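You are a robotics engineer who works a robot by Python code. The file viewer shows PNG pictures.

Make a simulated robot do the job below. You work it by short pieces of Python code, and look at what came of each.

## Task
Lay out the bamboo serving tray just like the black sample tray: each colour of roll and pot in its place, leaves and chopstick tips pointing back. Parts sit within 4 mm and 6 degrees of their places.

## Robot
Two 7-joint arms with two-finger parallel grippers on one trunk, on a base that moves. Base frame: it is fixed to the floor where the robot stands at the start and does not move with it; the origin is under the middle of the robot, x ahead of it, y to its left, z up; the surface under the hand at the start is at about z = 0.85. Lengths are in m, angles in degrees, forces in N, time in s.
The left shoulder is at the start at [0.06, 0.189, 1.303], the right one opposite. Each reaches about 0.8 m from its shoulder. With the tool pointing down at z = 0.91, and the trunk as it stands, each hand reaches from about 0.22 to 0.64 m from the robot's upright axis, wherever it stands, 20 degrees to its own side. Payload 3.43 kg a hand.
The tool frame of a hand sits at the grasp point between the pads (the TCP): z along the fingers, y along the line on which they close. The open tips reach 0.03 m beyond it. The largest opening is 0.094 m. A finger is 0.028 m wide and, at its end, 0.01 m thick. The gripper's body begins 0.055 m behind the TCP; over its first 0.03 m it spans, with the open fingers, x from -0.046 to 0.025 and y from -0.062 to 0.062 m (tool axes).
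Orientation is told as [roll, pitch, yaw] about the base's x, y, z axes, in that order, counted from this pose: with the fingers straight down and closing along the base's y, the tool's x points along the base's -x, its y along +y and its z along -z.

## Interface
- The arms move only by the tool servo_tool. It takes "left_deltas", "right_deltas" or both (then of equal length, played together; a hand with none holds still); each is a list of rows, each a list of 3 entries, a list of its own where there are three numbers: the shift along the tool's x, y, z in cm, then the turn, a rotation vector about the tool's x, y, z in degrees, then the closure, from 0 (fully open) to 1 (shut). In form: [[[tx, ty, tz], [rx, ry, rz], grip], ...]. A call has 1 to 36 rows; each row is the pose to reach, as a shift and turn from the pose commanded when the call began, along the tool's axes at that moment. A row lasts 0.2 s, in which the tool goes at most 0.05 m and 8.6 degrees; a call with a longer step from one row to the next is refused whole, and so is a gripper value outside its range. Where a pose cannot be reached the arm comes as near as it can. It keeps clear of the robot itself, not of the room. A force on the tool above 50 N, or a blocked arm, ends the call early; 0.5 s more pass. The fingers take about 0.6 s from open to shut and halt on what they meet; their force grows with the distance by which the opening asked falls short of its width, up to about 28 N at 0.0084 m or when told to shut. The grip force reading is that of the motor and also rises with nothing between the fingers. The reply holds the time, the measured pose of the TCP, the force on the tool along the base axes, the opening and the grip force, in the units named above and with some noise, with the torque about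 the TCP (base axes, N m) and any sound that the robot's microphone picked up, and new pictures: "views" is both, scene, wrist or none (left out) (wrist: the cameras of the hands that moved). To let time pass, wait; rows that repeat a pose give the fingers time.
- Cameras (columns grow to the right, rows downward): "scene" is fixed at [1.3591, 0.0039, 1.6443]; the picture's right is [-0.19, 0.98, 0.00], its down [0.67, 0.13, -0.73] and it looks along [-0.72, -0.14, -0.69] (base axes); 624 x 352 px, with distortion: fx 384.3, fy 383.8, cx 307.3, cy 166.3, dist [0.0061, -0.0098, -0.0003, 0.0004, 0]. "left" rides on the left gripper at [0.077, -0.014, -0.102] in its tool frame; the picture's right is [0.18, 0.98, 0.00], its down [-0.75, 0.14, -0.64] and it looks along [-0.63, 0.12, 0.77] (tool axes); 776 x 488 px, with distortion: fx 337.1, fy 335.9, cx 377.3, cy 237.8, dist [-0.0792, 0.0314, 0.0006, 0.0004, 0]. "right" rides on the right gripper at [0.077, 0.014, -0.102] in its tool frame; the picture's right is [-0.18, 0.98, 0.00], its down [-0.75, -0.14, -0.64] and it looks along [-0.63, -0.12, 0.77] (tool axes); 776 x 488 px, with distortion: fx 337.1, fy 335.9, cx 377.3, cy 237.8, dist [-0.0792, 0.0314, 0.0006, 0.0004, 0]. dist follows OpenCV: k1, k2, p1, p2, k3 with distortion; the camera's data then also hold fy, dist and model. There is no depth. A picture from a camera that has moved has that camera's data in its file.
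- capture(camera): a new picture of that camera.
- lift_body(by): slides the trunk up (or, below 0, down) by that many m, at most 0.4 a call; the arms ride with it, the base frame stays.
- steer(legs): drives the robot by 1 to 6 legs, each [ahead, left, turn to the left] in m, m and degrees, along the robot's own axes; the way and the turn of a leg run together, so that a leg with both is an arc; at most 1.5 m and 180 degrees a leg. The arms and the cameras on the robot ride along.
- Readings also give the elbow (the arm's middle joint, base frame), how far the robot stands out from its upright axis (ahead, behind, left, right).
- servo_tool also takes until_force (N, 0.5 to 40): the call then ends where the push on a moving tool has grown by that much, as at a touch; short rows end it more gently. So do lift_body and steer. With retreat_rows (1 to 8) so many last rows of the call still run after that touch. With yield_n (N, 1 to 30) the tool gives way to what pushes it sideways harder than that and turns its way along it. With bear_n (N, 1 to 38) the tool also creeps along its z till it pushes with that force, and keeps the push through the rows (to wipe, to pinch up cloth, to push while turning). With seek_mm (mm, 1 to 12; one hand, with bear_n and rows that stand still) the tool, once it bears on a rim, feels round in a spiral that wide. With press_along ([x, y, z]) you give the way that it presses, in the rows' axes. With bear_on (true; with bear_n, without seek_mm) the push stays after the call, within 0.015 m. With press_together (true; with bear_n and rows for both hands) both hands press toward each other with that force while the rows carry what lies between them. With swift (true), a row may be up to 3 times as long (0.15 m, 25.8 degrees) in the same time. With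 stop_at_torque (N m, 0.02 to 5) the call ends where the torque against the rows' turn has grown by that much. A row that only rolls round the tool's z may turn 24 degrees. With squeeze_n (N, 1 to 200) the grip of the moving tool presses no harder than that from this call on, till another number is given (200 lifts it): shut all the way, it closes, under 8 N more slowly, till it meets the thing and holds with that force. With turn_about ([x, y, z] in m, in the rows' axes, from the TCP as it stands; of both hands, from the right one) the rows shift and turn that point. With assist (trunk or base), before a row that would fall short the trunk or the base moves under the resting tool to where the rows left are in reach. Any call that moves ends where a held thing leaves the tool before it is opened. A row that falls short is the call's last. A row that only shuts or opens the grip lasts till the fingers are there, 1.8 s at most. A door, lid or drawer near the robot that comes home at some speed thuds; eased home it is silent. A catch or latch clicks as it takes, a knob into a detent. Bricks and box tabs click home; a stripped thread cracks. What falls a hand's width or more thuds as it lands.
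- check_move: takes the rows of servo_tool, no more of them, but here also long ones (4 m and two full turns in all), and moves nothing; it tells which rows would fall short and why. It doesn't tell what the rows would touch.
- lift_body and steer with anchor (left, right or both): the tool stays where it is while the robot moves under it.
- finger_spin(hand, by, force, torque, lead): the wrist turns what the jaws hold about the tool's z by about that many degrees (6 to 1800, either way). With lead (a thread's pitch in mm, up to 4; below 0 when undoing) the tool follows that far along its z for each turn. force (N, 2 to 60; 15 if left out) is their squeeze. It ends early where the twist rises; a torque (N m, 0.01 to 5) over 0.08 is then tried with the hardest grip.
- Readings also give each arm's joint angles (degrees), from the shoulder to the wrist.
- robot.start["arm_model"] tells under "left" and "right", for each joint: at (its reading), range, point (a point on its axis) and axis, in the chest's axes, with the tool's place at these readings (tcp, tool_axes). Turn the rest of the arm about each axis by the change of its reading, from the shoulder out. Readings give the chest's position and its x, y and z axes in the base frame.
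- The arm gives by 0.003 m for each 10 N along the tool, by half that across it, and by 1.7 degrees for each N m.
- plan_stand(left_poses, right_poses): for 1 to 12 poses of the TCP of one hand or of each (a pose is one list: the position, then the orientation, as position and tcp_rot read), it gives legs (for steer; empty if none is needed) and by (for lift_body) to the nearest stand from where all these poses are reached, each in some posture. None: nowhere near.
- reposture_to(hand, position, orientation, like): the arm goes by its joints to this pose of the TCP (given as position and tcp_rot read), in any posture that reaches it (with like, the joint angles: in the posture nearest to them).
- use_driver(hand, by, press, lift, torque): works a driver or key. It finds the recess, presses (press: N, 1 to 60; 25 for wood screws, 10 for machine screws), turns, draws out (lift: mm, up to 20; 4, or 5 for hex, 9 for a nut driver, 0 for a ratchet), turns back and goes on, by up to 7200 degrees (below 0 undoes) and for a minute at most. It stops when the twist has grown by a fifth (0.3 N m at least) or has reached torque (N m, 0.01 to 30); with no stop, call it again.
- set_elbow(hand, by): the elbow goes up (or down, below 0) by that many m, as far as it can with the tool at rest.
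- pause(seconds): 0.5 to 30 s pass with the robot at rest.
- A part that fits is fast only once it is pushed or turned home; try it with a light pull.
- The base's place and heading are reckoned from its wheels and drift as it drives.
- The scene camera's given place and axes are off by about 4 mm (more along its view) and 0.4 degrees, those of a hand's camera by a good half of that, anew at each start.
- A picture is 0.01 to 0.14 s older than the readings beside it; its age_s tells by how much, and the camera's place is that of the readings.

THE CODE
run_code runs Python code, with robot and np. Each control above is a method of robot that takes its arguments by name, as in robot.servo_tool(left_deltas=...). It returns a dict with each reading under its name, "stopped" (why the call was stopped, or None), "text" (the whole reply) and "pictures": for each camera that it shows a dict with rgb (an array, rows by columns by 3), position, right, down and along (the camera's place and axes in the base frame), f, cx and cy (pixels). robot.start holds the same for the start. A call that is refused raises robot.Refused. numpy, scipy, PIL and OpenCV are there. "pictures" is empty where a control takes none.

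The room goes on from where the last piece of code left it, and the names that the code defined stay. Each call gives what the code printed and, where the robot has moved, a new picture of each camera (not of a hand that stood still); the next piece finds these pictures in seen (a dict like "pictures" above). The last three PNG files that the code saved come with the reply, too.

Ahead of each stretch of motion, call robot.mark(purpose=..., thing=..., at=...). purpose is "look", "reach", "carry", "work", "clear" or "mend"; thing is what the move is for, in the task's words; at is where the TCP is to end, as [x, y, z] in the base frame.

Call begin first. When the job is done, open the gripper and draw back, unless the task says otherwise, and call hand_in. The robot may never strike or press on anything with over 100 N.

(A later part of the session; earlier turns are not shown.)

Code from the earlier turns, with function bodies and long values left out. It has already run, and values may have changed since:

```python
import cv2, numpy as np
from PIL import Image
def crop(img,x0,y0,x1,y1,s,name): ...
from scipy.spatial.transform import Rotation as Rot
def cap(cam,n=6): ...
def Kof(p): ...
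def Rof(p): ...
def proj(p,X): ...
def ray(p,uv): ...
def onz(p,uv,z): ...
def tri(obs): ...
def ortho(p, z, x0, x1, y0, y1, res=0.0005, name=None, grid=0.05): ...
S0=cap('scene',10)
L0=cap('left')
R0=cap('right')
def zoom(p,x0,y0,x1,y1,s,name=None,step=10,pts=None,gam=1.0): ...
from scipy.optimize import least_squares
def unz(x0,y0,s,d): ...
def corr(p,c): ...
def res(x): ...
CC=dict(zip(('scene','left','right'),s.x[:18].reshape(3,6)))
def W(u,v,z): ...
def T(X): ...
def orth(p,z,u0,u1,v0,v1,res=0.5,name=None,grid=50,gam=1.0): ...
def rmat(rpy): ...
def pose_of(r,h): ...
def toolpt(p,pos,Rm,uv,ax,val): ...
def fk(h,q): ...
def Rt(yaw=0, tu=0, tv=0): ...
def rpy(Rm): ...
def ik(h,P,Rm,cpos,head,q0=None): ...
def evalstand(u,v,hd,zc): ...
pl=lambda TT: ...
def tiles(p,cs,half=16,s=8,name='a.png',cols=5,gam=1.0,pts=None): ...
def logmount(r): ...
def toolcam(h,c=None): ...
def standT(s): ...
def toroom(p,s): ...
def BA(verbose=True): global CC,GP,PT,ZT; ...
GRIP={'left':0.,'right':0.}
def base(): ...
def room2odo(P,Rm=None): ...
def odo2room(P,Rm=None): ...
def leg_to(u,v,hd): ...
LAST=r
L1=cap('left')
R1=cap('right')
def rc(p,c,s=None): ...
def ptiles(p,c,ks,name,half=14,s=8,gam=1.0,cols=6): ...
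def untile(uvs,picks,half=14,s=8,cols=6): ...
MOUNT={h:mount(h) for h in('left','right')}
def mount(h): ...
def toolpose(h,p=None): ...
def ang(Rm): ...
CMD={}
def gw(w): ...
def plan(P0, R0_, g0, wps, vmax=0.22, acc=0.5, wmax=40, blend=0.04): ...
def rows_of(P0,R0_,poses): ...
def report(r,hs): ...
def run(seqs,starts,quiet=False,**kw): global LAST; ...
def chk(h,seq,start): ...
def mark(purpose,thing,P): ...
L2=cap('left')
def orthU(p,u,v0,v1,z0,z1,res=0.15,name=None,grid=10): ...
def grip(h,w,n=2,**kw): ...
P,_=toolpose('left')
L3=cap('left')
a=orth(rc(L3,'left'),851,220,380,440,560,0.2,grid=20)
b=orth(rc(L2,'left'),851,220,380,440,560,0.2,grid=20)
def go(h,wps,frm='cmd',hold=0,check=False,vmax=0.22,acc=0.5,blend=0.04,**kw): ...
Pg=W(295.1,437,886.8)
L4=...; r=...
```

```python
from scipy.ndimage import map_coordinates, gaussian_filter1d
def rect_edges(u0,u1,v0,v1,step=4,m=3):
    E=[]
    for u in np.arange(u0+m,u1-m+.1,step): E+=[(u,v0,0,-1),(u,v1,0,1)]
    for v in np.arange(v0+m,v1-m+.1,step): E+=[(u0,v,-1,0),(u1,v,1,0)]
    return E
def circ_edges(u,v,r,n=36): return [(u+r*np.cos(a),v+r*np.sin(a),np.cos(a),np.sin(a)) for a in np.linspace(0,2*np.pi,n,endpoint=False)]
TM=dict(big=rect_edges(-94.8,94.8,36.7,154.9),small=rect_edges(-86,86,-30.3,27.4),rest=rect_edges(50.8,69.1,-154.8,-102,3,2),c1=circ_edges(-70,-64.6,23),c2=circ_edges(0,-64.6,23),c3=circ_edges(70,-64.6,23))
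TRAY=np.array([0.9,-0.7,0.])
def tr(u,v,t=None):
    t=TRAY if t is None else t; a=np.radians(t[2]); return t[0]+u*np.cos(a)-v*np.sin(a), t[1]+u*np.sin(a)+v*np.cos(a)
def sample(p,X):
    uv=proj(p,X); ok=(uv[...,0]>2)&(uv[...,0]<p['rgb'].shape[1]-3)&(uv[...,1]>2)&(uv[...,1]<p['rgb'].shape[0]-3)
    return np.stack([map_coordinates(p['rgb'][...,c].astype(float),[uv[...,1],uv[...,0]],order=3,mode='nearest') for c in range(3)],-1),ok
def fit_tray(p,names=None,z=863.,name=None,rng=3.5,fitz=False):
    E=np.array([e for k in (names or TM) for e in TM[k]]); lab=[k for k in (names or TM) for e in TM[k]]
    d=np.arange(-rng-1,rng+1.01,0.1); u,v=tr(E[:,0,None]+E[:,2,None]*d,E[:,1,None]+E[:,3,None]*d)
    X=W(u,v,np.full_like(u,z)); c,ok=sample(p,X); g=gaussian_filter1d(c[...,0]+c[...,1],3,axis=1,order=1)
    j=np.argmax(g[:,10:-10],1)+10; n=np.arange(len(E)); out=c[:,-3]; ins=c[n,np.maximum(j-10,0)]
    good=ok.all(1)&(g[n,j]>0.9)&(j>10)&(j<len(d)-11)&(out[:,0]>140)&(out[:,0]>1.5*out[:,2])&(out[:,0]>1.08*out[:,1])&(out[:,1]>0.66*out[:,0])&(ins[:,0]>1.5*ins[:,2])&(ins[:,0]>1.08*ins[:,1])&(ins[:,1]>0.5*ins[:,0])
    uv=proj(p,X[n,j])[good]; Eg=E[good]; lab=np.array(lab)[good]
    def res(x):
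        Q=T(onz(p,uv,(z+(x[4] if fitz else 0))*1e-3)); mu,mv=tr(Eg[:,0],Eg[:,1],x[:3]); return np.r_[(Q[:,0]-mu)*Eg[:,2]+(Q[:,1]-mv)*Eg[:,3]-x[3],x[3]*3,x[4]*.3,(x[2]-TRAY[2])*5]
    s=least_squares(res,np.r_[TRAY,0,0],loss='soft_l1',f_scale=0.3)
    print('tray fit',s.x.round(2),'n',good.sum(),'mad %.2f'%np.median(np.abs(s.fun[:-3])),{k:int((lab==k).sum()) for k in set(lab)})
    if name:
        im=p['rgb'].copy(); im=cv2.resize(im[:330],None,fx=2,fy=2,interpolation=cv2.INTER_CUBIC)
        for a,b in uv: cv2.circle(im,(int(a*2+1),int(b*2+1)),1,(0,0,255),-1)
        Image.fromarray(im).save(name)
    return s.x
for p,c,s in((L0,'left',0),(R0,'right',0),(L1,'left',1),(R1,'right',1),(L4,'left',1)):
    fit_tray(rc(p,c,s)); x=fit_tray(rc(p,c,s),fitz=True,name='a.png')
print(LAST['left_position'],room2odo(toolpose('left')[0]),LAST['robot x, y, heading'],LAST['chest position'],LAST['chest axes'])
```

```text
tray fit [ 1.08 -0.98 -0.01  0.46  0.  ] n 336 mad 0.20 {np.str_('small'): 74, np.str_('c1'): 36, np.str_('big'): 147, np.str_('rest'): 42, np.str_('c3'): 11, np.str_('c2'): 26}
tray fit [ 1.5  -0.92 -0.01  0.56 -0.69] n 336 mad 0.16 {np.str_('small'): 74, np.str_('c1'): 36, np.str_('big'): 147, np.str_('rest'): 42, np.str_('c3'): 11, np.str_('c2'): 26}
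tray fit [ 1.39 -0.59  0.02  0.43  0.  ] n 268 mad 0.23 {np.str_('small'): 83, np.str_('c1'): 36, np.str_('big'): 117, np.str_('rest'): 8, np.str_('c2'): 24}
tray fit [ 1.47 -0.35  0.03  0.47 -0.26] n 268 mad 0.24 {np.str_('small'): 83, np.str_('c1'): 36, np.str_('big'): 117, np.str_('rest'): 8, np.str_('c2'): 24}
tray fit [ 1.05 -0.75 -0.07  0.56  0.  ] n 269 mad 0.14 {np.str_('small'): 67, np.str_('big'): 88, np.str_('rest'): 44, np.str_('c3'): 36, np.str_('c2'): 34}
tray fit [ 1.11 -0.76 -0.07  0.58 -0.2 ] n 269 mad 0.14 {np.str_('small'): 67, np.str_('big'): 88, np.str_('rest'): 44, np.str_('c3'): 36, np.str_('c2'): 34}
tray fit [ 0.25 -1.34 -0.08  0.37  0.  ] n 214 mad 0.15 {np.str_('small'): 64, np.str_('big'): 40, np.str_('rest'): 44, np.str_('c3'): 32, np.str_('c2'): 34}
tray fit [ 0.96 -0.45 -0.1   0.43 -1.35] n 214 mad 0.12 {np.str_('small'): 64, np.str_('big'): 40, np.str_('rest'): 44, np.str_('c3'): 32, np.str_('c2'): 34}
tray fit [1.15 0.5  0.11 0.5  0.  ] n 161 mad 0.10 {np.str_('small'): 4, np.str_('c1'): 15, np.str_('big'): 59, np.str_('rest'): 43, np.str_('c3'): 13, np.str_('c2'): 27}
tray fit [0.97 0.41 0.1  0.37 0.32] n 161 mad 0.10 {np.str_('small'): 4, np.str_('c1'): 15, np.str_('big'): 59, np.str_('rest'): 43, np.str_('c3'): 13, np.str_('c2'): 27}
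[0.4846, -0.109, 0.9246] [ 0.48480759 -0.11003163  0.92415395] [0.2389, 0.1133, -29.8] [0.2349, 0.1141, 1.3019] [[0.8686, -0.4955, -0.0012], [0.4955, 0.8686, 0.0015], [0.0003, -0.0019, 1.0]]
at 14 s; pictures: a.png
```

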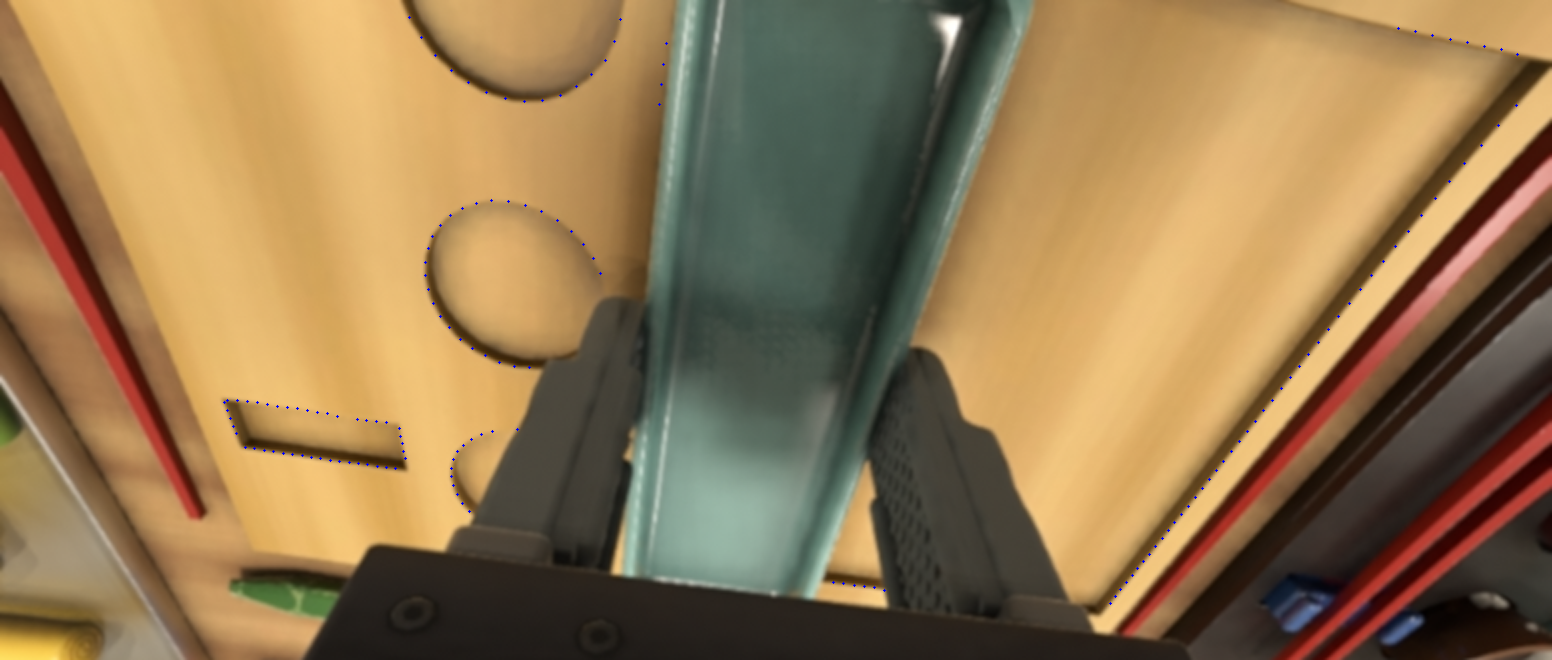

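```python
def dW(u,v,z): return W(u,v,z)-W(0,0,0)
def corrected(h,P,Rm,z=True):
    Pm,Rmm=toolpose(h); e=Pm-CMD[h][0]
    if not z: e[2]=0
    return P-e,(CMD[h][1]@Rmm.T)@Rm
def touch(h,P,Rm,step=1.5,force=4,lat=0.4,**kw):
    P0,R0_=CMD[h]; n=max(2,int(np.ceil(abs(P[2]-P0[2])*1e3/step))); rv=Rot.from_matrix(Rm@R0_.T).as_rotvec(); seq=[]
    for i in range(1,n+1):
        f=i/n; fl=min(1,f/lat); Q=P0+(P-P0)*fl; Q[2]=P0[2]+(P[2]-P0[2])*f
        seq.append((Q,Rot.from_rotvec(rv*fl).as_matrix()@R0_,GRIP[h]))
    return run({h:seq},{h:CMD[h]},until_force=force,**kw)
tgt=lambda z:W(0.3,-1.0,z)
P,Rm=corrected('left',tgt(903),Rt(0.1))
r=go('left',[(P+dW(0,0,10),Rm,1.),(P,Rm,1.)],vmax=0.05,acc=0.2)
x=fit_tray(rc(cap('left',3),'left'),fitz=True)
Pm,_=toolpose('left'); u,v=tr(-0.8,-1.45,x[:3]); print(T(Pm)[:2]-[u,v])
if np.abs(T(Pm)[:2]-[u,v]).max()<2.5:
    P,Rm=corrected('left',W(u,v,891),Rt(x[2]))
    r=touch('left',P,Rm,lat=0.25)
    print(r['text'])
```

```text
left T [ -0.5   0.1 902.1] yaw,tv,tu [ 0.11 -0.11 -0.04] err [-2.3  4.  -1.7] F [0.6, -0.2, -1.5] M [0.03, -0.02, 0.02] w 54.4 gf 14.1 q [-43.9, 56.8, 28.6, 84.5, 0.1, 10.0, 53.8]
stopped: None t 15.6 chest z 1.3019 {}
tray fit [-0.34  1.96 -0.03  0.25 -0.14] n 130 mad 0.07 {np.str_('small'): 2, np.str_('c1'): 13, np.str_('big'): 37, np.str_('rest'): 41, np.str_('c3'): 13, np.str_('c2'): 24}
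[ 0.65874169 -0.44936894]
left T [  1.6   0.4 896.5] yaw,tv,tu [-0.31 -0.05 -0.04] err [0. 0. 0.] F [0.8, 0.4, 0.0] M [0.04, 0.05, 0.01] w 54.4 gf 14.4 q [-43.9, 58.1, 28.6, 83.4, -0.1, 9.8, 53.5]
stopped: stopped in row 8 (left hand): the force on the tool changed by as much as was asked; the commanded pose now lies on the row's line, as far along as the tool got t 17.7 chest z 1.3019 {}
t: 17.7
left_position: [0.4874, -0.1148, 0.8945]
left_tcp_rot: [0.0, -0.1, -20.2]
left_ft_force: [0.8, 0.4, 0.0]
left_wrist_torque: [0.04, 0.05, 0.01]
left_gripper_width: 0.0544
left_finger_force: 14.4
left_joint angles: [-43.9, 58.1, 28.6, 83.4, -0.1, 9.8, 53.5]
left_elbow: [0.4649, -0.0329, 1.3614]
right_position: [0.3071, -0.3769, 1.1652]
right_tcp_rot: [0.2, 0.1, -29.7]
right_ft_force: [0.1, -0.4, -0.3]
right_wrist_torque: [0.01, 0.04, 0.01]
right_gripper_width: 0.0938
right_finger_force: 0.1
right_joint angles: [39.5, 12.0, 17.0, 118.1, 0.0, 32.9, -39.5]
right_elbow: [0.2437, -0.2084, 1.5824]
left joints allow a turn about the tool's z of: [220.0, -120.0]
trunk travel left (down, up): [-0.875, 0.115]
robot x, y, heading: [0.2389, 0.1133, -29.8]
stands out: [0.384, 0.26, 0.28, 0.454]
chest position: [0.2349, 0.114, 1.3019]
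chest axes: [[0.8686, -0.4955, -0.0013], [0.4955, 0.8686, 0.0016], [0.0004, -0.002, 1.0]]
stopped in row 8 (left hand): the force on the tool changed by as much as was asked; the commanded pose now lies on the row's line, as far along as the tool got
at 18 s; pictures: scene, left
```

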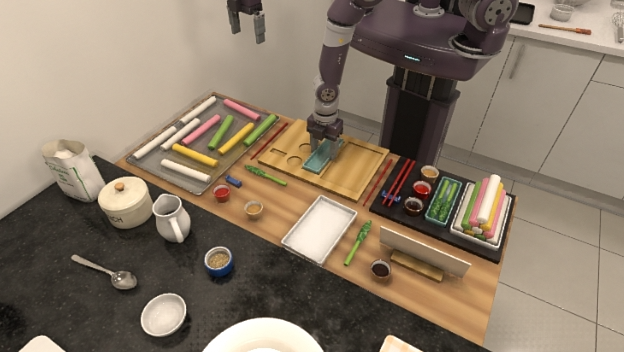

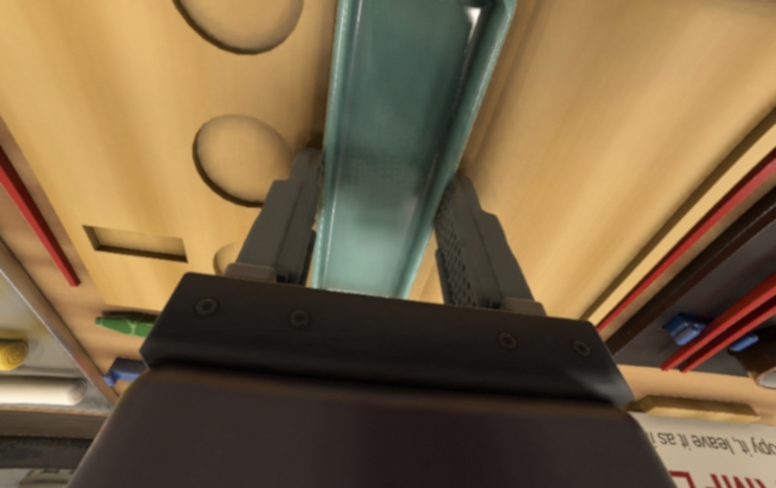

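```python
def locate(h,p=None,names=None,name=None,fitz=True,rng=3.5):
    # the tool's place in the tray's own coordinates, from the picture alone
    p=cap(h,4) if p is None else p
    x=fit_tray(rc(p,h),names=names,fitz=fitz,name=name,rng=rng); P,Rm=toolpose(h,p); q=T(P); a=-np.radians(x[2]); d=q[:2]-x[:2]
    rel=np.array([d[0]*np.cos(a)-d[1]*np.sin(a),d[0]*np.sin(a)+d[1]*np.cos(a),q[2]-x[4]]); an=ang(Rm); an[0]-=x[2]
    print('  tool in tray',rel.round(2),an.round(2),' cmd-rel',(T(CMD[h][0])-rel).round(2) if h in CMD else None,round(ang(CMD[h][1])[0]-an[0],2) if h in CMD else None); return rel,an
L5=cap('left'); locate('left',L5); locate('left',L4)
S2=cap('scene',8); zoom(S2,280,115,370,190,12,'a.png')
zoom(L5,280,0,560,310,4,'b.png',20,gam=0.7)
```

```text
tray fit [1.44 2.32 0.12 0.28 1.37] n 95 mad 0.12 {np.str_('small'): 5, np.str_('c1'): 11, np.str_('rest'): 43, np.str_('c3'): 11, np.str_('c2'): 25}
  tool in tray [  0.21  -1.94 895.1 ] [-0.43 -0.05 -0.04]  cmd-rel [1.44 2.32 1.37] 0.12
tray fit [0.97 0.41 0.1  0.37 0.32] n 161 mad 0.10 {np.str_('small'): 4, np.str_('c1'): 15, np.str_('big'): 59, np.str_('rest'): 43, np.str_('c3'): 13, np.str_('c2'): 27}
  tool in tray [ -4.53   0.57 923.84] [ 0.07 -0.13 -0.08]  cmd-rel [  6.18  -0.19 -27.37] -0.37
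at 18 s; pictures: a.png, b.png
```

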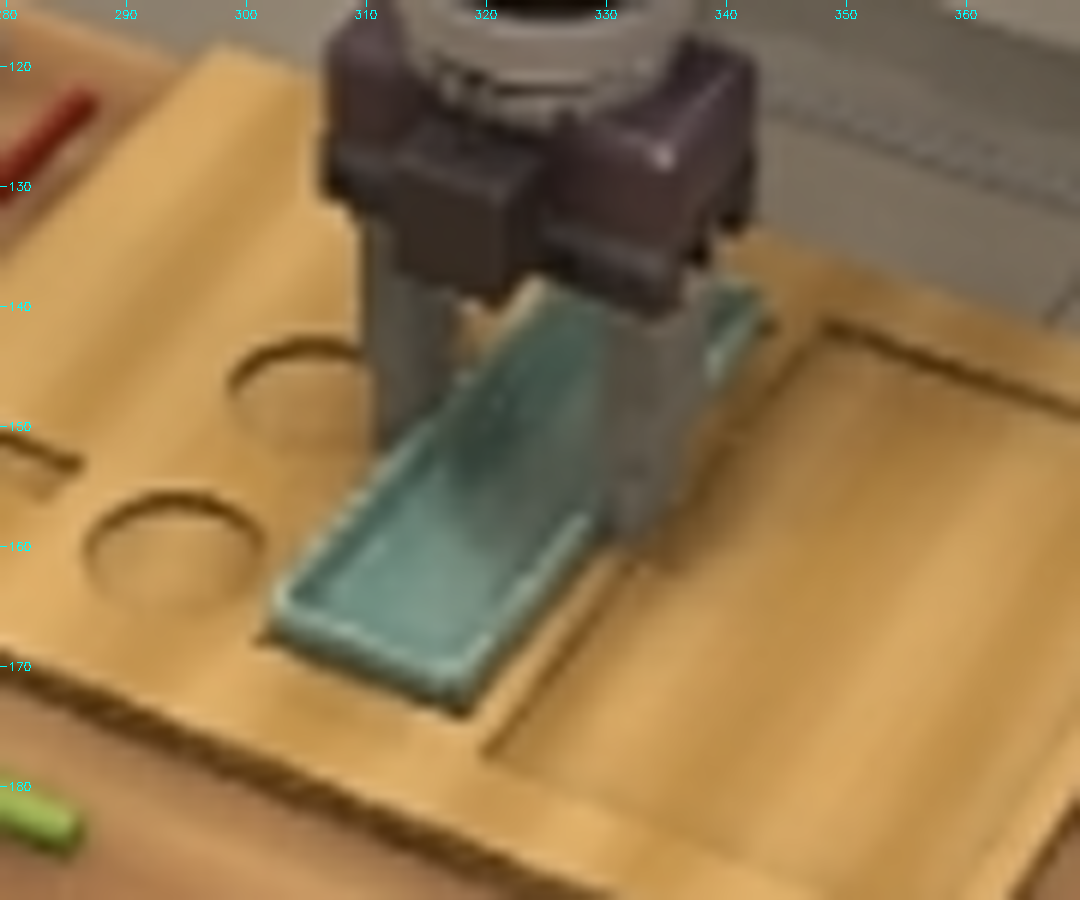

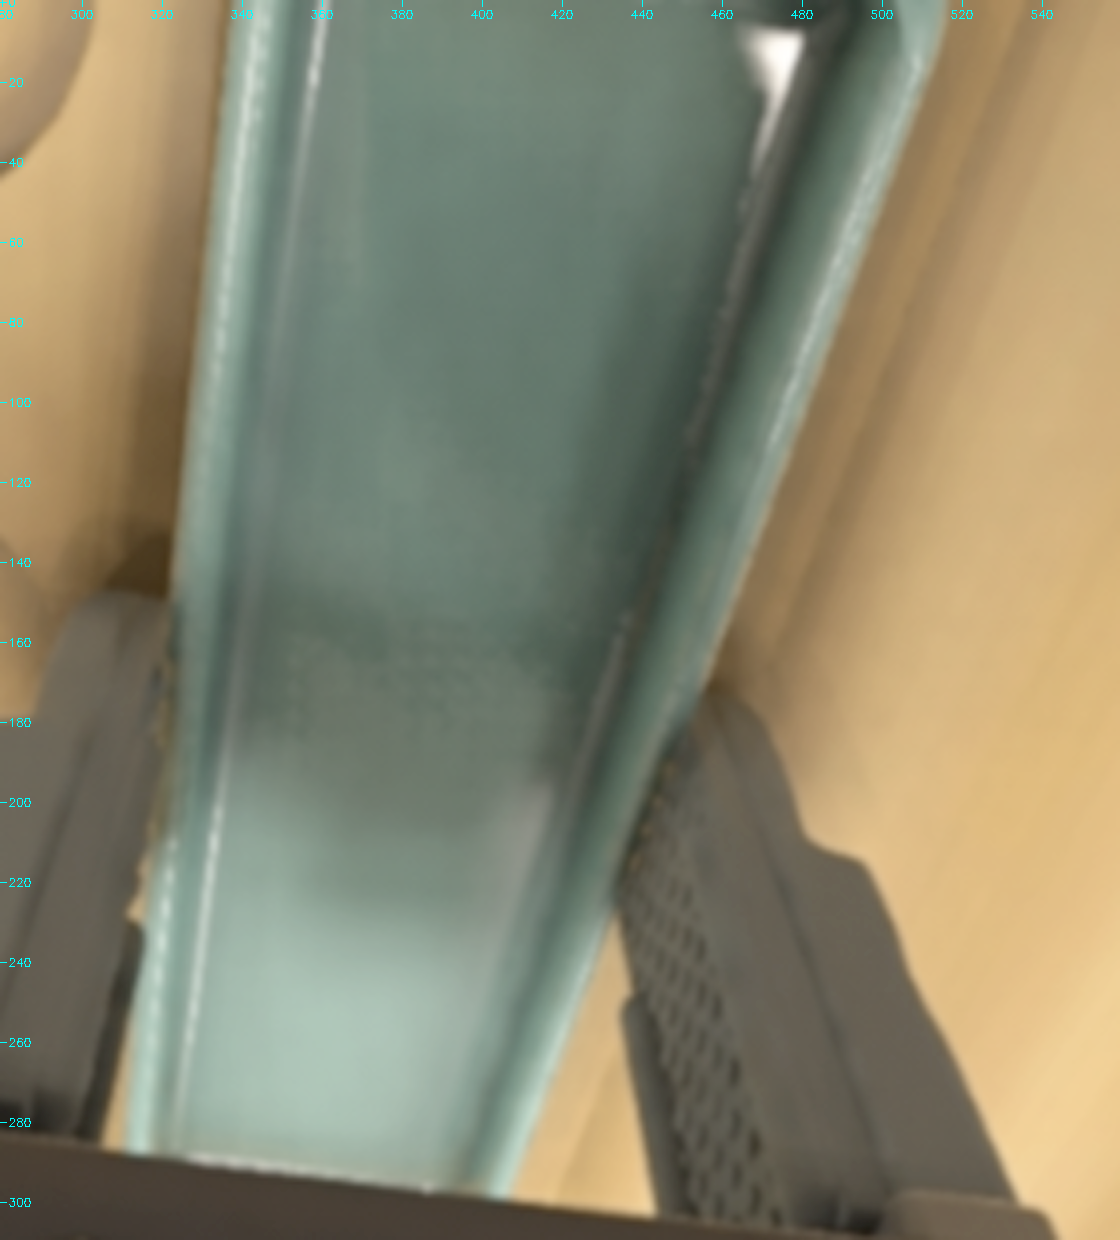

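```python
def run(seqs,starts,quiet=False,**kw):
    global LAST
    n=max(len(s) for s in seqs.values()); seqs={h:list(s)+[s[-1]]*(n-len(s)) for h,s in seqs.items()}; starts=dict(starts)
    nc=int(np.ceil(n/36)); m=int(np.ceil(n/nc))
    for i in range(0,n,m):
        r=robot.servo_tool(**{h+'_deltas':rows_of(*starts[h],s[i:i+m]) for h,s in seqs.items()},**kw); LAST=r
        if r['stopped']:
            import re
            mm=re.search(r'row (\d+)',r['stopped']); k=int(mm.group(1)) if mm else 1
            for h,s in seqs.items():
                Pm=(toolpose(h)[0]+odo2room(r[h+'_position']))/2
                line=[starts[h]+(GRIP[h],)]+s[i:i+m][:k]; best=None
                for a,b in zip(line[:-1],line[1:]):
                    d=b[0]-a[0]; f=np.clip((Pm-a[0])@d/(d@d+1e-12),0,1); Q=a[0]+f*d; e=np.linalg.norm(Q-Pm)
                    if best is None or e<=best[0]: best=(e,Q,b[1] if f>.5 else a[1],b[2])
                CMD[h]=(best[1],best[2]); GRIP[h]=best[3]
            break
        for h,s in seqs.items():
            P,Rm,g=s[i:i+m][-1]; starts[h]=CMD[h]=(P,Rm); GRIP[h]=g
    if not quiet or r['stopped']: report(r,seqs)
    return r
def meas(h):
    P,Rm=toolpose(h); P2,R2=odo2room(*pose_of(LAST,h)); return (P+P2)/2,Rot.from_matrix([Rm,R2]).mean().as_matrix()
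def report(r,hs):
    for h in hs:
        P,Rm=meas(h); e=(T(P)-T(CMD[h][0]))
        print(h,'cmd',T(CMD[h][0]).round(1),'err',e.round(1),'ang',ang(Rm).round(1),'F',r[h+'_ft_force'],'M',r[h+'_wrist_torque'],'w %.1f'%(r[h+'_gripper_width']*1e3),'gf',r[h+'_finger_force'],'q',np.round(r[h+'_joint angles']))
    extra=[l for l in r['text'].split('\n') if any(w in l.lower() for w in('sound','heard','short','thud','click','left the','mean'))]
    print('  stopped:',(r['stopped'] or '')[:90],'t',r['t'],'chest z',r['chest position'][2],extra)
def look(h,n=5,wc=0.5):
    # a picture in room coordinates, its pose being the mean of command and readings
    p=cap(h,n); P,Rm=meas(h); P=wc*CMD[h][0]+(1-wc)*P; Rm=Rot.from_matrix([CMD[h][1],Rm]).mean([wc,1-wc]).as_matrix()
    return posed(h,p,P,Rm)
def posed(h,p,P,Rm):
    q=dict(p); t,Rc=MOUNT[h]; q['position']=P+Rm@t; q['right'],q['down'],q['along']=Rc@Rm.T; q=corr(q,CC[h]); q['tool']=(P,Rm); q['raw']=p; return q
def locate(h,q=None,names=None,name=None,fitz=True,rng=3.5):
    q=look(h) if q is None else q
    x=fit_tray(q,names=names,fitz=fitz,name=name,rng=rng); P,Rm=q['tool']; t=T(P); a=-np.radians(x[2]); d=t[:2]-x[:2]
    rel=np.array([d[0]*np.cos(a)-d[1]*np.sin(a),d[0]*np.sin(a)+d[1]*np.cos(a),t[2]-x[4]]); an=ang(Rm); an[0]-=x[2]
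    print('  tool in tray',rel.round(2),an.round(2),' cmd-rel',(T(CMD[h][0])-rel).round(2),round(ang(CMD[h][1])[0]-an[0],2)); return rel,an
TRAY=np.array([1.0,0.0,0.0])
CMD['left']=(W(1.0,-1.8,895.1),Rt(-0.2))
mark('clear','teal dish',W(1,-2,940))
r=grip('left',64,n=1)
mark('reach','white dish',W(255.6,177,887.5))
r=go('left',[(W(1,-1.8,950),Rt(-0.2),gw(64)),(W(228,178,965),Rt(-3.2),gw(22))],blend=0.025)
q=look('left'); orth(q,868,130,370,30,260,0.25,'a.png',grid=20)
```

```text
left cmd [  1.   -1.8 895.1] err [0.2 0.6 0.6] ang [-0.3 -0.   0. ] F [-0.8, 0.6, -0.5] M [0.0, 0.04, 0.0] w 63.7 gf 0.1 q [-44.  58.  28.  83.  -0.  10.  54.]
  stopped:  t 18.3 chest z 1.3019 ['left_mean force: [-0.04, 0.21, -0.21]', 'right_mean force: [-0.3, -0.01, -0.3]']
left cmd [228. 178. 965.] err [0.8 0.3 1.4] ang [-3.1  0.1  0.2] F [0.2, -0.4, -0.1] M [0.03, 0.04, 0.03] w 22.6 gf 0.0 q [-6. 59. 18. 72. -0. 31. 13.]
  stopped:  t 21.0 chest z 1.3021 []
at 21 s; pictures: scene, left, a.png
```

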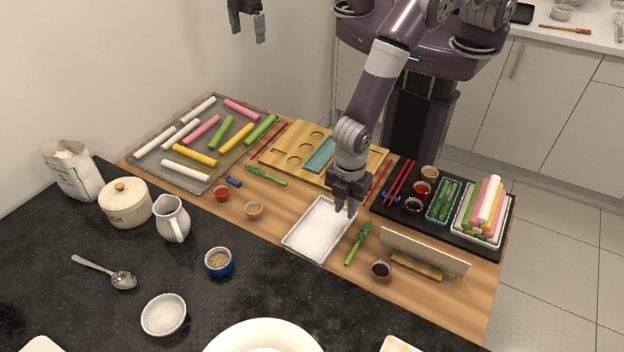

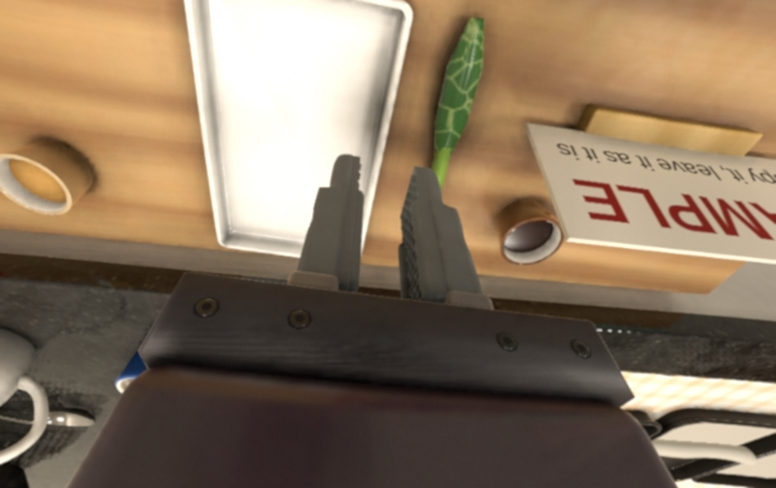

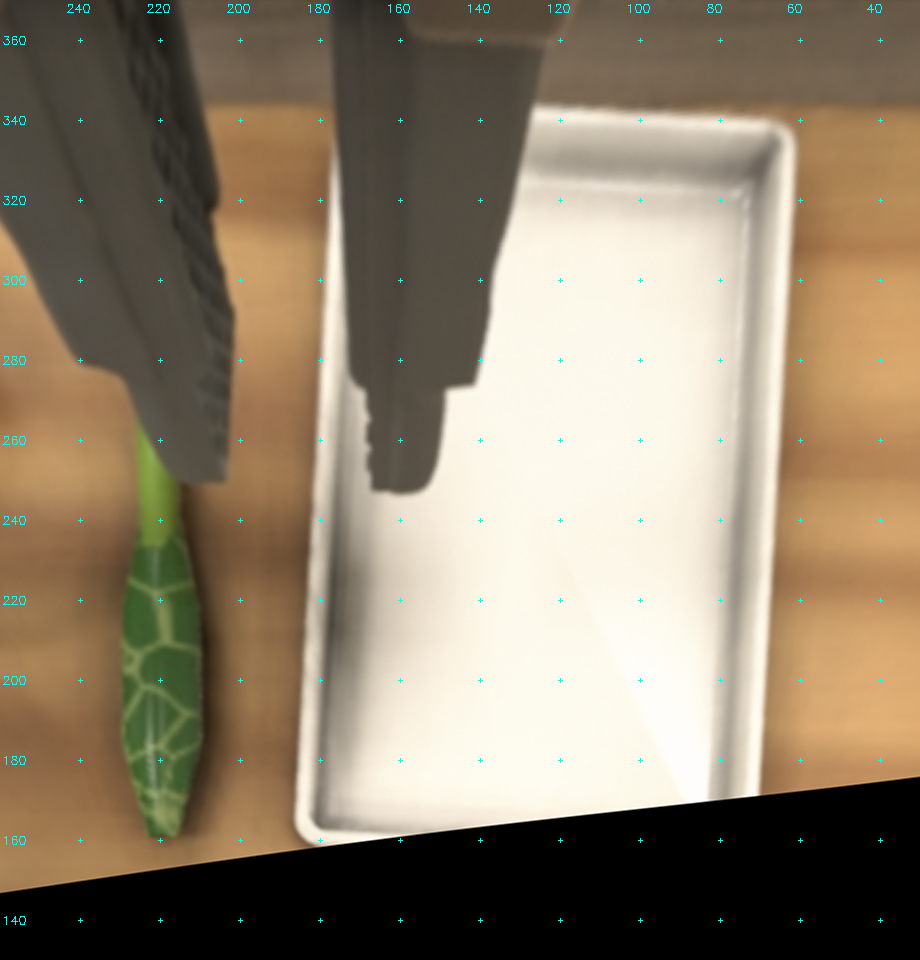

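```python
Pg=W(252.3,179.3,887.5)
r=go('left',[(Pg+dW(0,0,30),Rt(-3.2),gw(18)),(Pg,Rt(-3.2),gw(18),0.08)],blend=0.02)
if not r['stopped']:
    r=grip('left',None,n=1,squeeze_n=200); Q_wd0=look('left')
    if 0.001<r['left_gripper_width']<0.008:
        mark('carry','white dish',W(1,151.3,895.5))
        r=go('left',[(Pg+dW(0,0,55),Rt(-3.2),1.,0.1),(W(1,151.3,942),Rt(0),1.),(W(1,151.3,920),Rt(0),1.,0.06)],vmax=0.16,acc=0.3,blend=0.025)
        Q_wd1=look('left'); locate('left',Q_wd1,name='a.png')
        def intool(q,ztool,name=None,x=(-110,110),y=(-130,40),res=0.25,grid=20):
            xs=np.arange(x[0],x[1],res); ys=np.arange(y[1],y[0],-res); A,B=np.meshgrid(xs,ys,indexing='ij'); P,Rm=q['tool']
            uv=proj(q,P+(np.stack([A,B,np.full_like(A,ztool)],-1)*1e-3)@Rm.T).astype(np.float32); im=cv2.remap(q['rgb'],uv[...,0],uv[...,1],cv2.INTER_CUBIC)
            for a in np.arange(np.ceil(x[0]/grid)*grid,x[1],grid):
                rr=int(round((a-x[0])/res)); cv2.putText(im,'%d'%a,(2,rr+4),0,0.4,(0,160,255),1)
                for b in np.arange(np.ceil(y[0]/grid)*grid,y[1],grid): cv2.drawMarker(im,(int(round((y[1]-b)/res)),rr),(0,160,255),0,5,1)
            for b in np.arange(np.ceil(y[0]/grid)*grid,y[1],grid): cv2.putText(im,'%d'%b,(int(round((y[1]-b)/res))-12,12),0,0.4,(0,160,255),1)
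            if name: Image.fromarray(im).save(name)
            return im
        Image.fromarray(np.hstack([intool(Q_wd0,18),intool(Q_wd1,18)])).save('b.png')
```

```text
left cmd [252.3 179.3 887.5] err [-0.3  1.5 -0.7] ang [-3.1  0.3  0.3] F [0.2, -0.6, -1.0] M [0.0, 0.02, -0.03] w 18.5 gf 0.0 q [-5. 77. 14. 56. -0. 34. 12.]
  stopped:  t 22.7 chest z 1.3021 []
left cmd [252.3 179.3 887.5] err [ 0.3  2.4 -0.3] ang [-3.   0.1 -0. ] F [0.4, 0.1, 0.1] M [-0.04, -0.21, -0.02] w 3.7 gf 28.3 q [-5. 77. 14. 56.  0. 33. 11.]
  stopped:  t 23.2 chest z 1.3021 ['left_mean force: [0.23, -0.47, -0.09]', 'right_mean force: [-0.35, 0.33, 0.06]']
left cmd [  1.  151.3 920. ] err [-0.4  0.7 -0.4] ang [-0.1 -0.   0.5] F [0.1, 0.4, -3.5] M [0.14, -0.05, -0.02] w 3.7 gf 28.1 q [-25.  43.  43. 102.   3.  -7.  31.]
  stopped:  t 26.6 chest z 1.3021 []
tray fit [ 3.17 -0.3   0.    0.01  0.11] n 9 mad 0.08 {np.str_('c3'): 9}
  tool in tray [ -2.37 151.97 919.69] [-0.07 -0.01  0.25]  cmd-rel [ 3.37 -0.67  0.31] 0.07
at 27 s; pictures: scene, left, a.png, b.png
```

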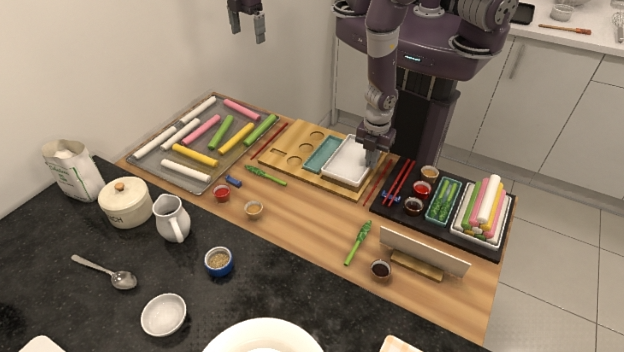

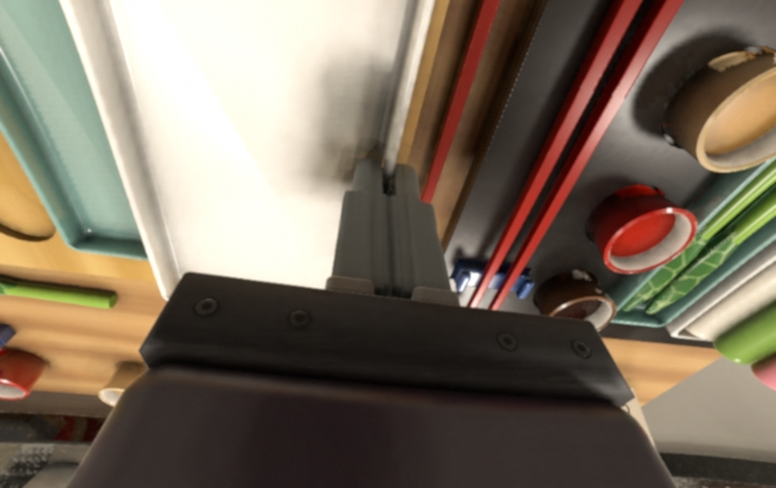

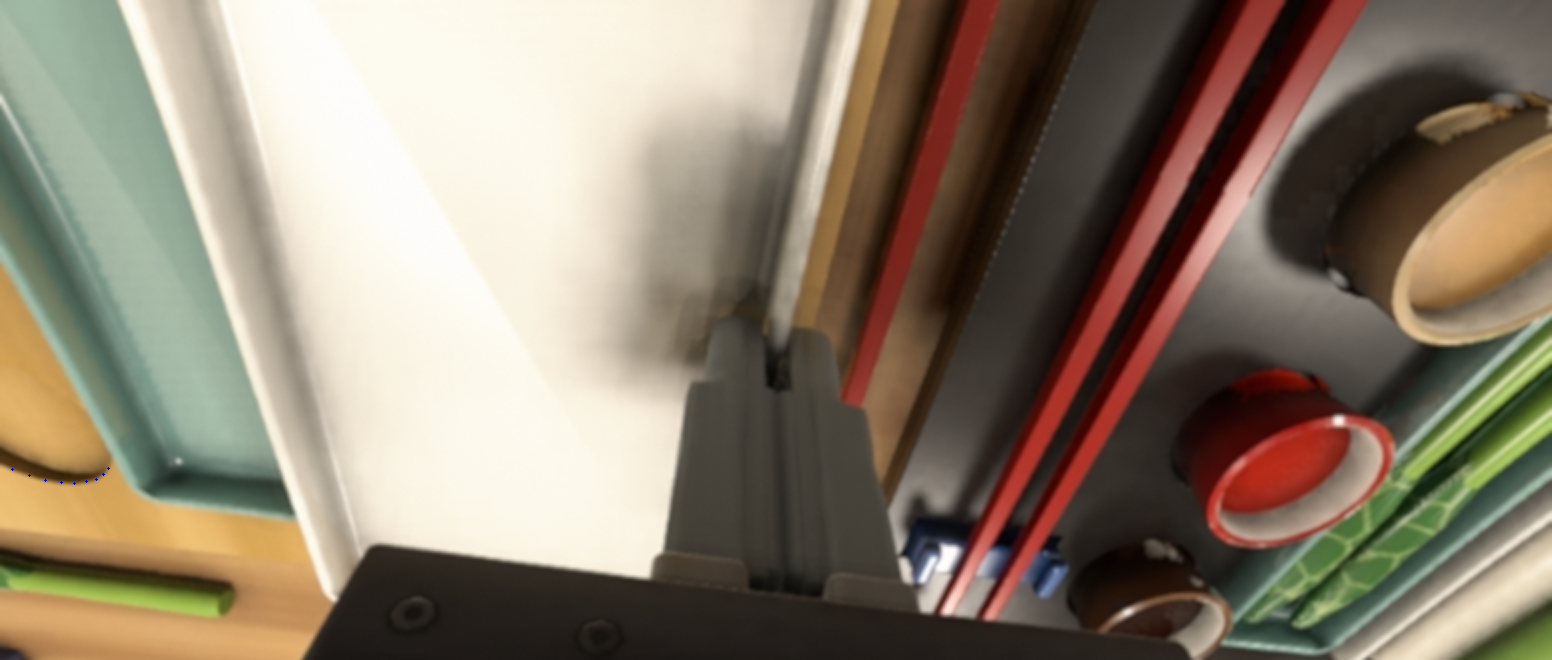

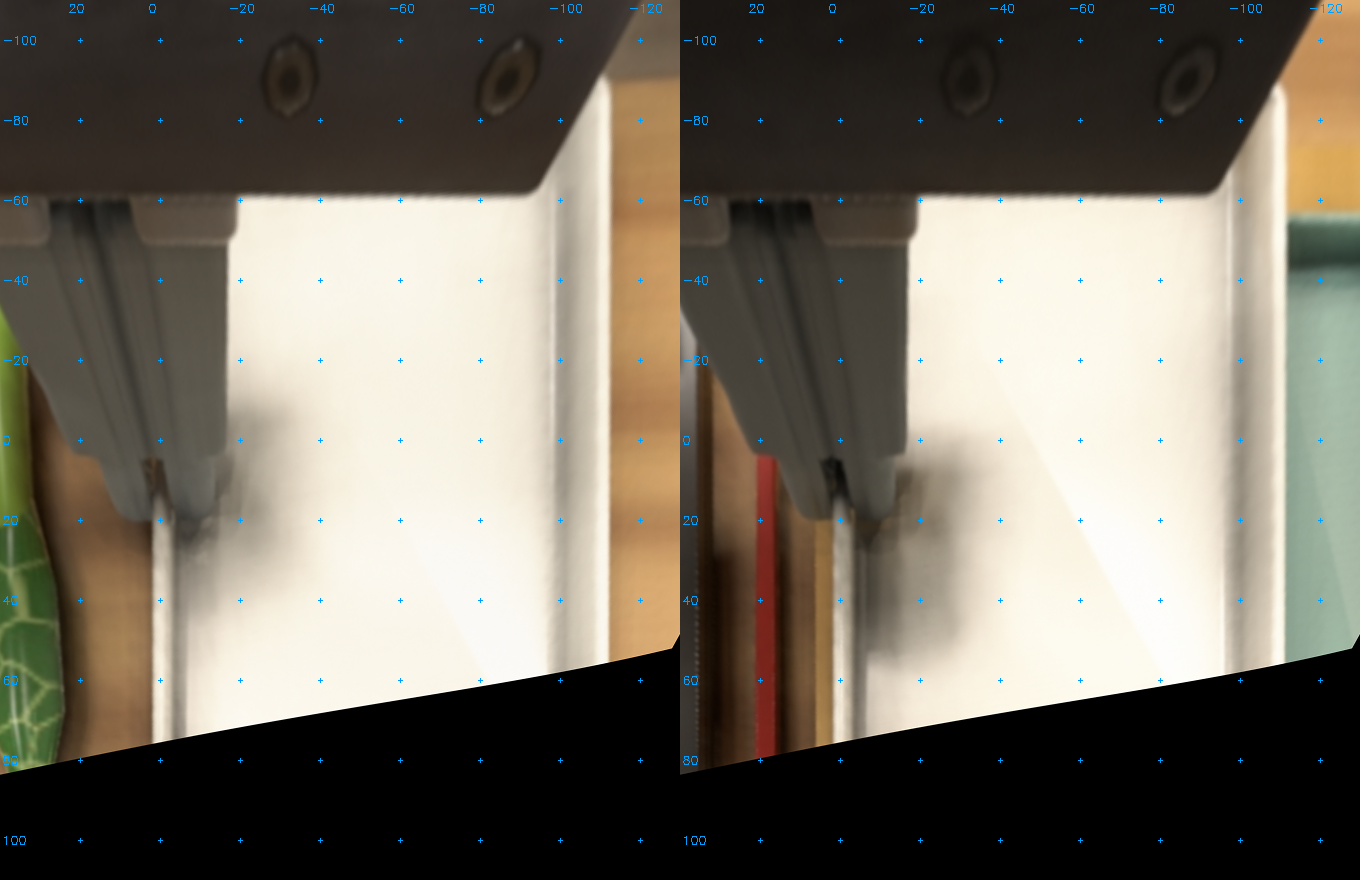

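```python
orth(Q_wd1,863,-70,170,-100,290,0.3,'a.png',grid=20)
S3=cap('scene',8); zoom(S3,300,120,410,215,12,'b.png')
Rq=cap('right',4); zoom(Rq,560,0,776,170,5,'c.png')
```

```text
at 27 s; pictures: a.png, b.png, c.png
```

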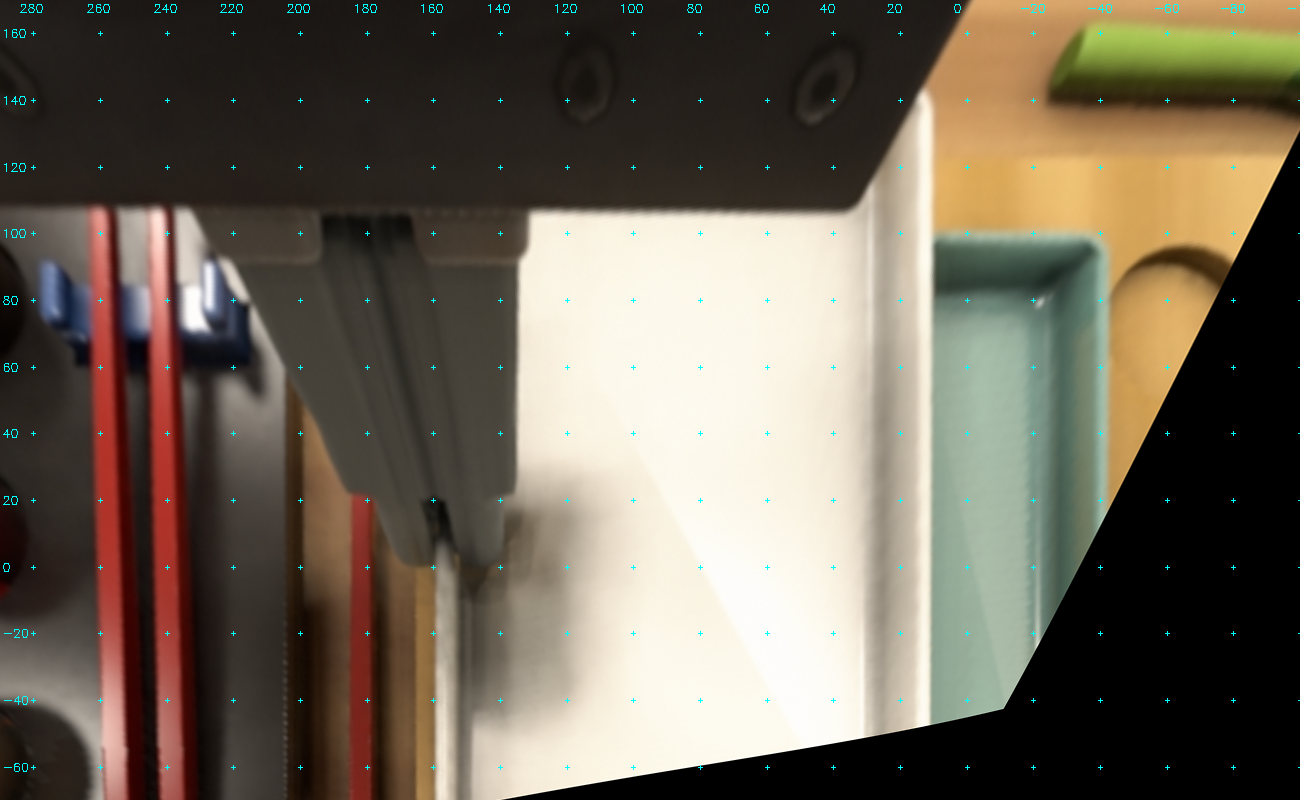

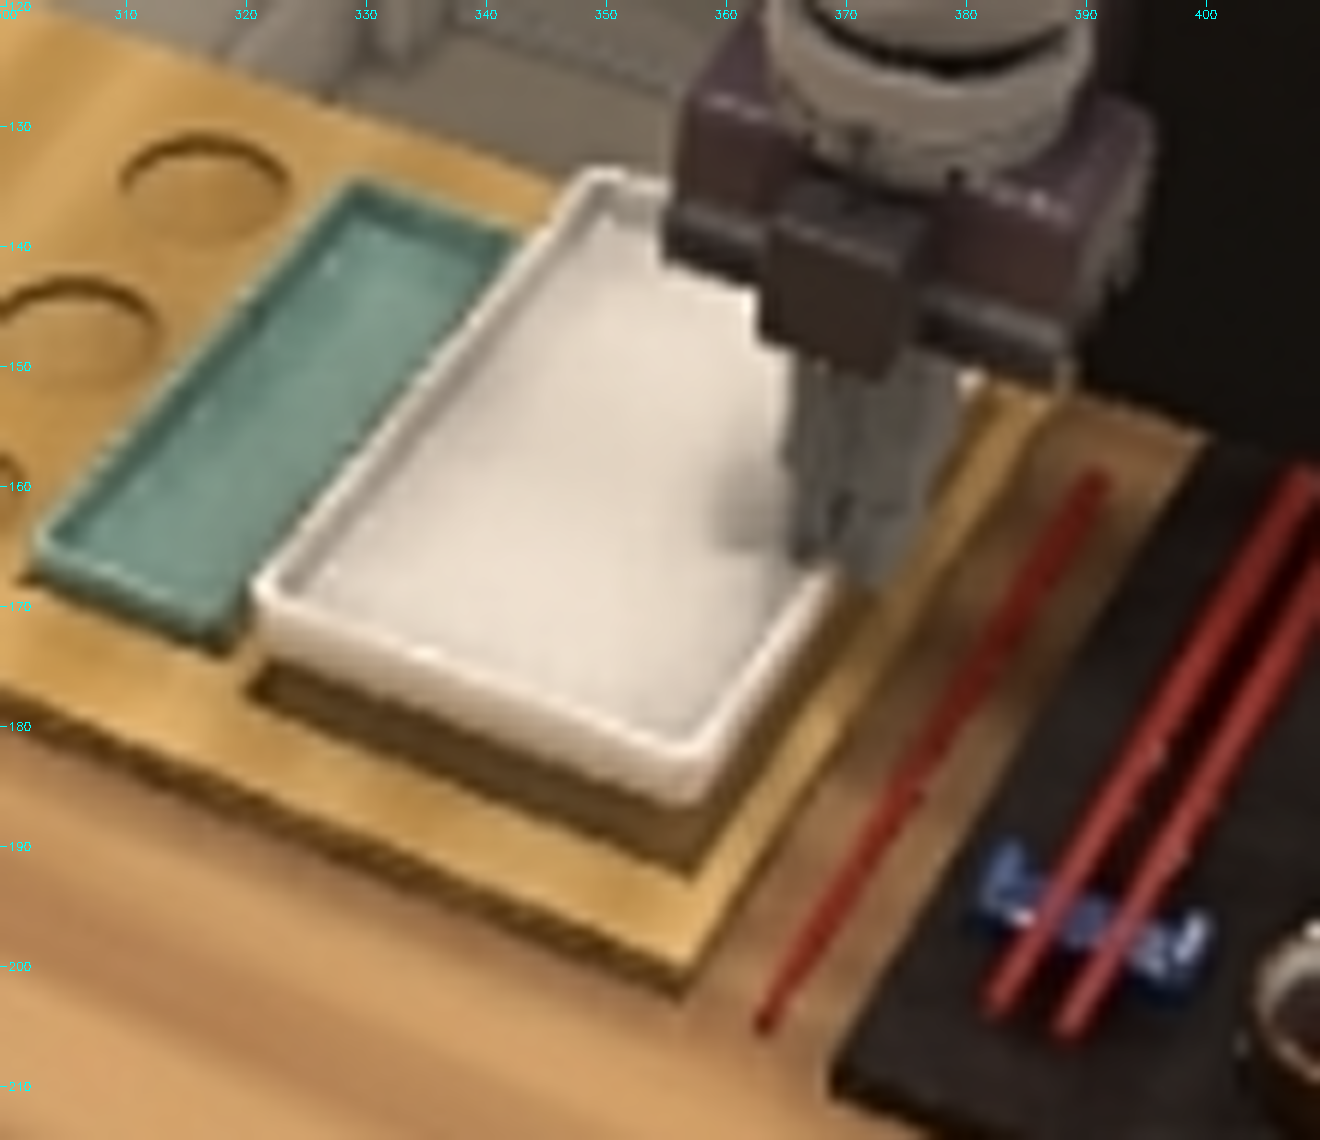

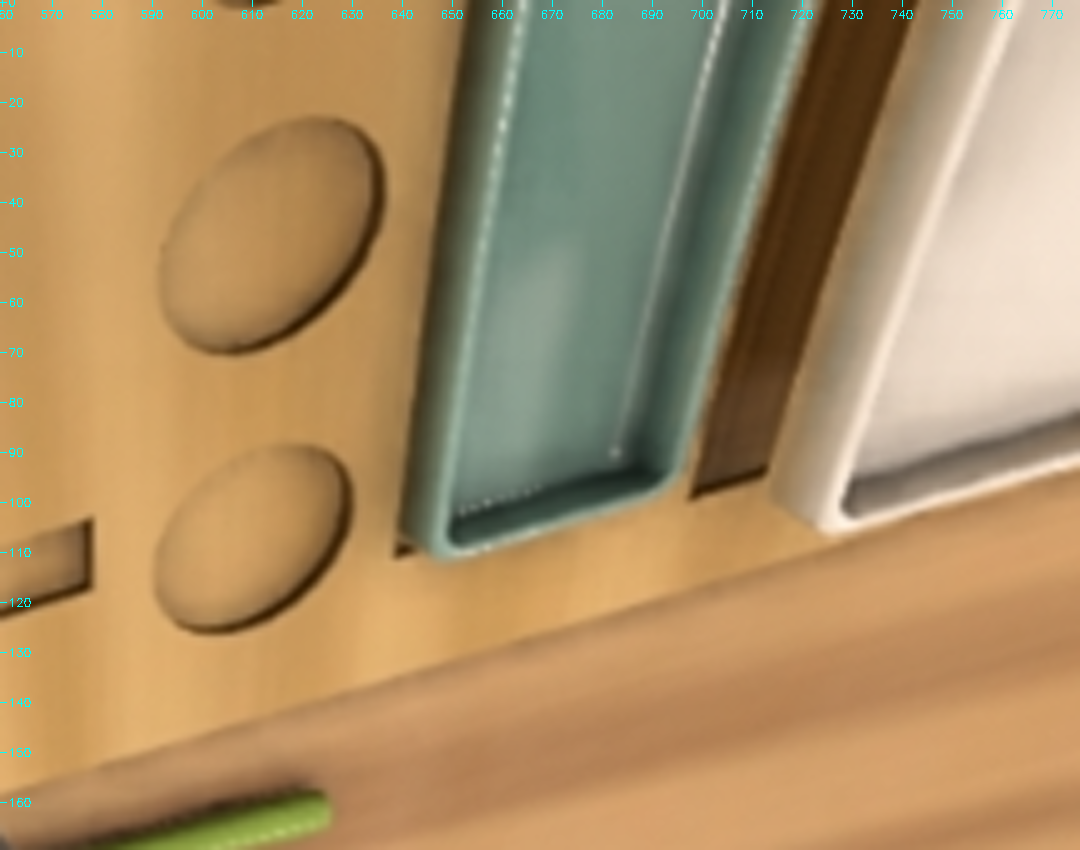

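```python
qR=rc(Rq,'right'); x=fit_tray(qR,names=['c2','c3','rest'],fitz=False)
qS=rc(S3,'scene',0)
top=np.hstack([orth(qS,901,50,130,10,175,0.25,grid=10),orth(qS,863,50,130,10,175,0.25,grid=10)])
bot=np.hstack([orth(qR,901,50,130,10,175,0.25,grid=10),orth(qR,863,50,130,10,175,0.25,grid=10)])
bot2=np.hstack([orth(qS,901,-120,-40,10,175,0.25,grid=10),orth(rc(S0,'scene',0),863,-120,-40,10,175,0.25,grid=10)])
Image.fromarray(np.vstack([top,bot,bot2])).save('a.png')
```

```text
tray fit [ 0.35 -0.86 -0.02  0.31  0.  ] n 113 mad 0.13 {np.str_('rest'): 44, np.str_('c3'): 34, np.str_('c2'): 35}
at 27 s; pictures: a.png
```

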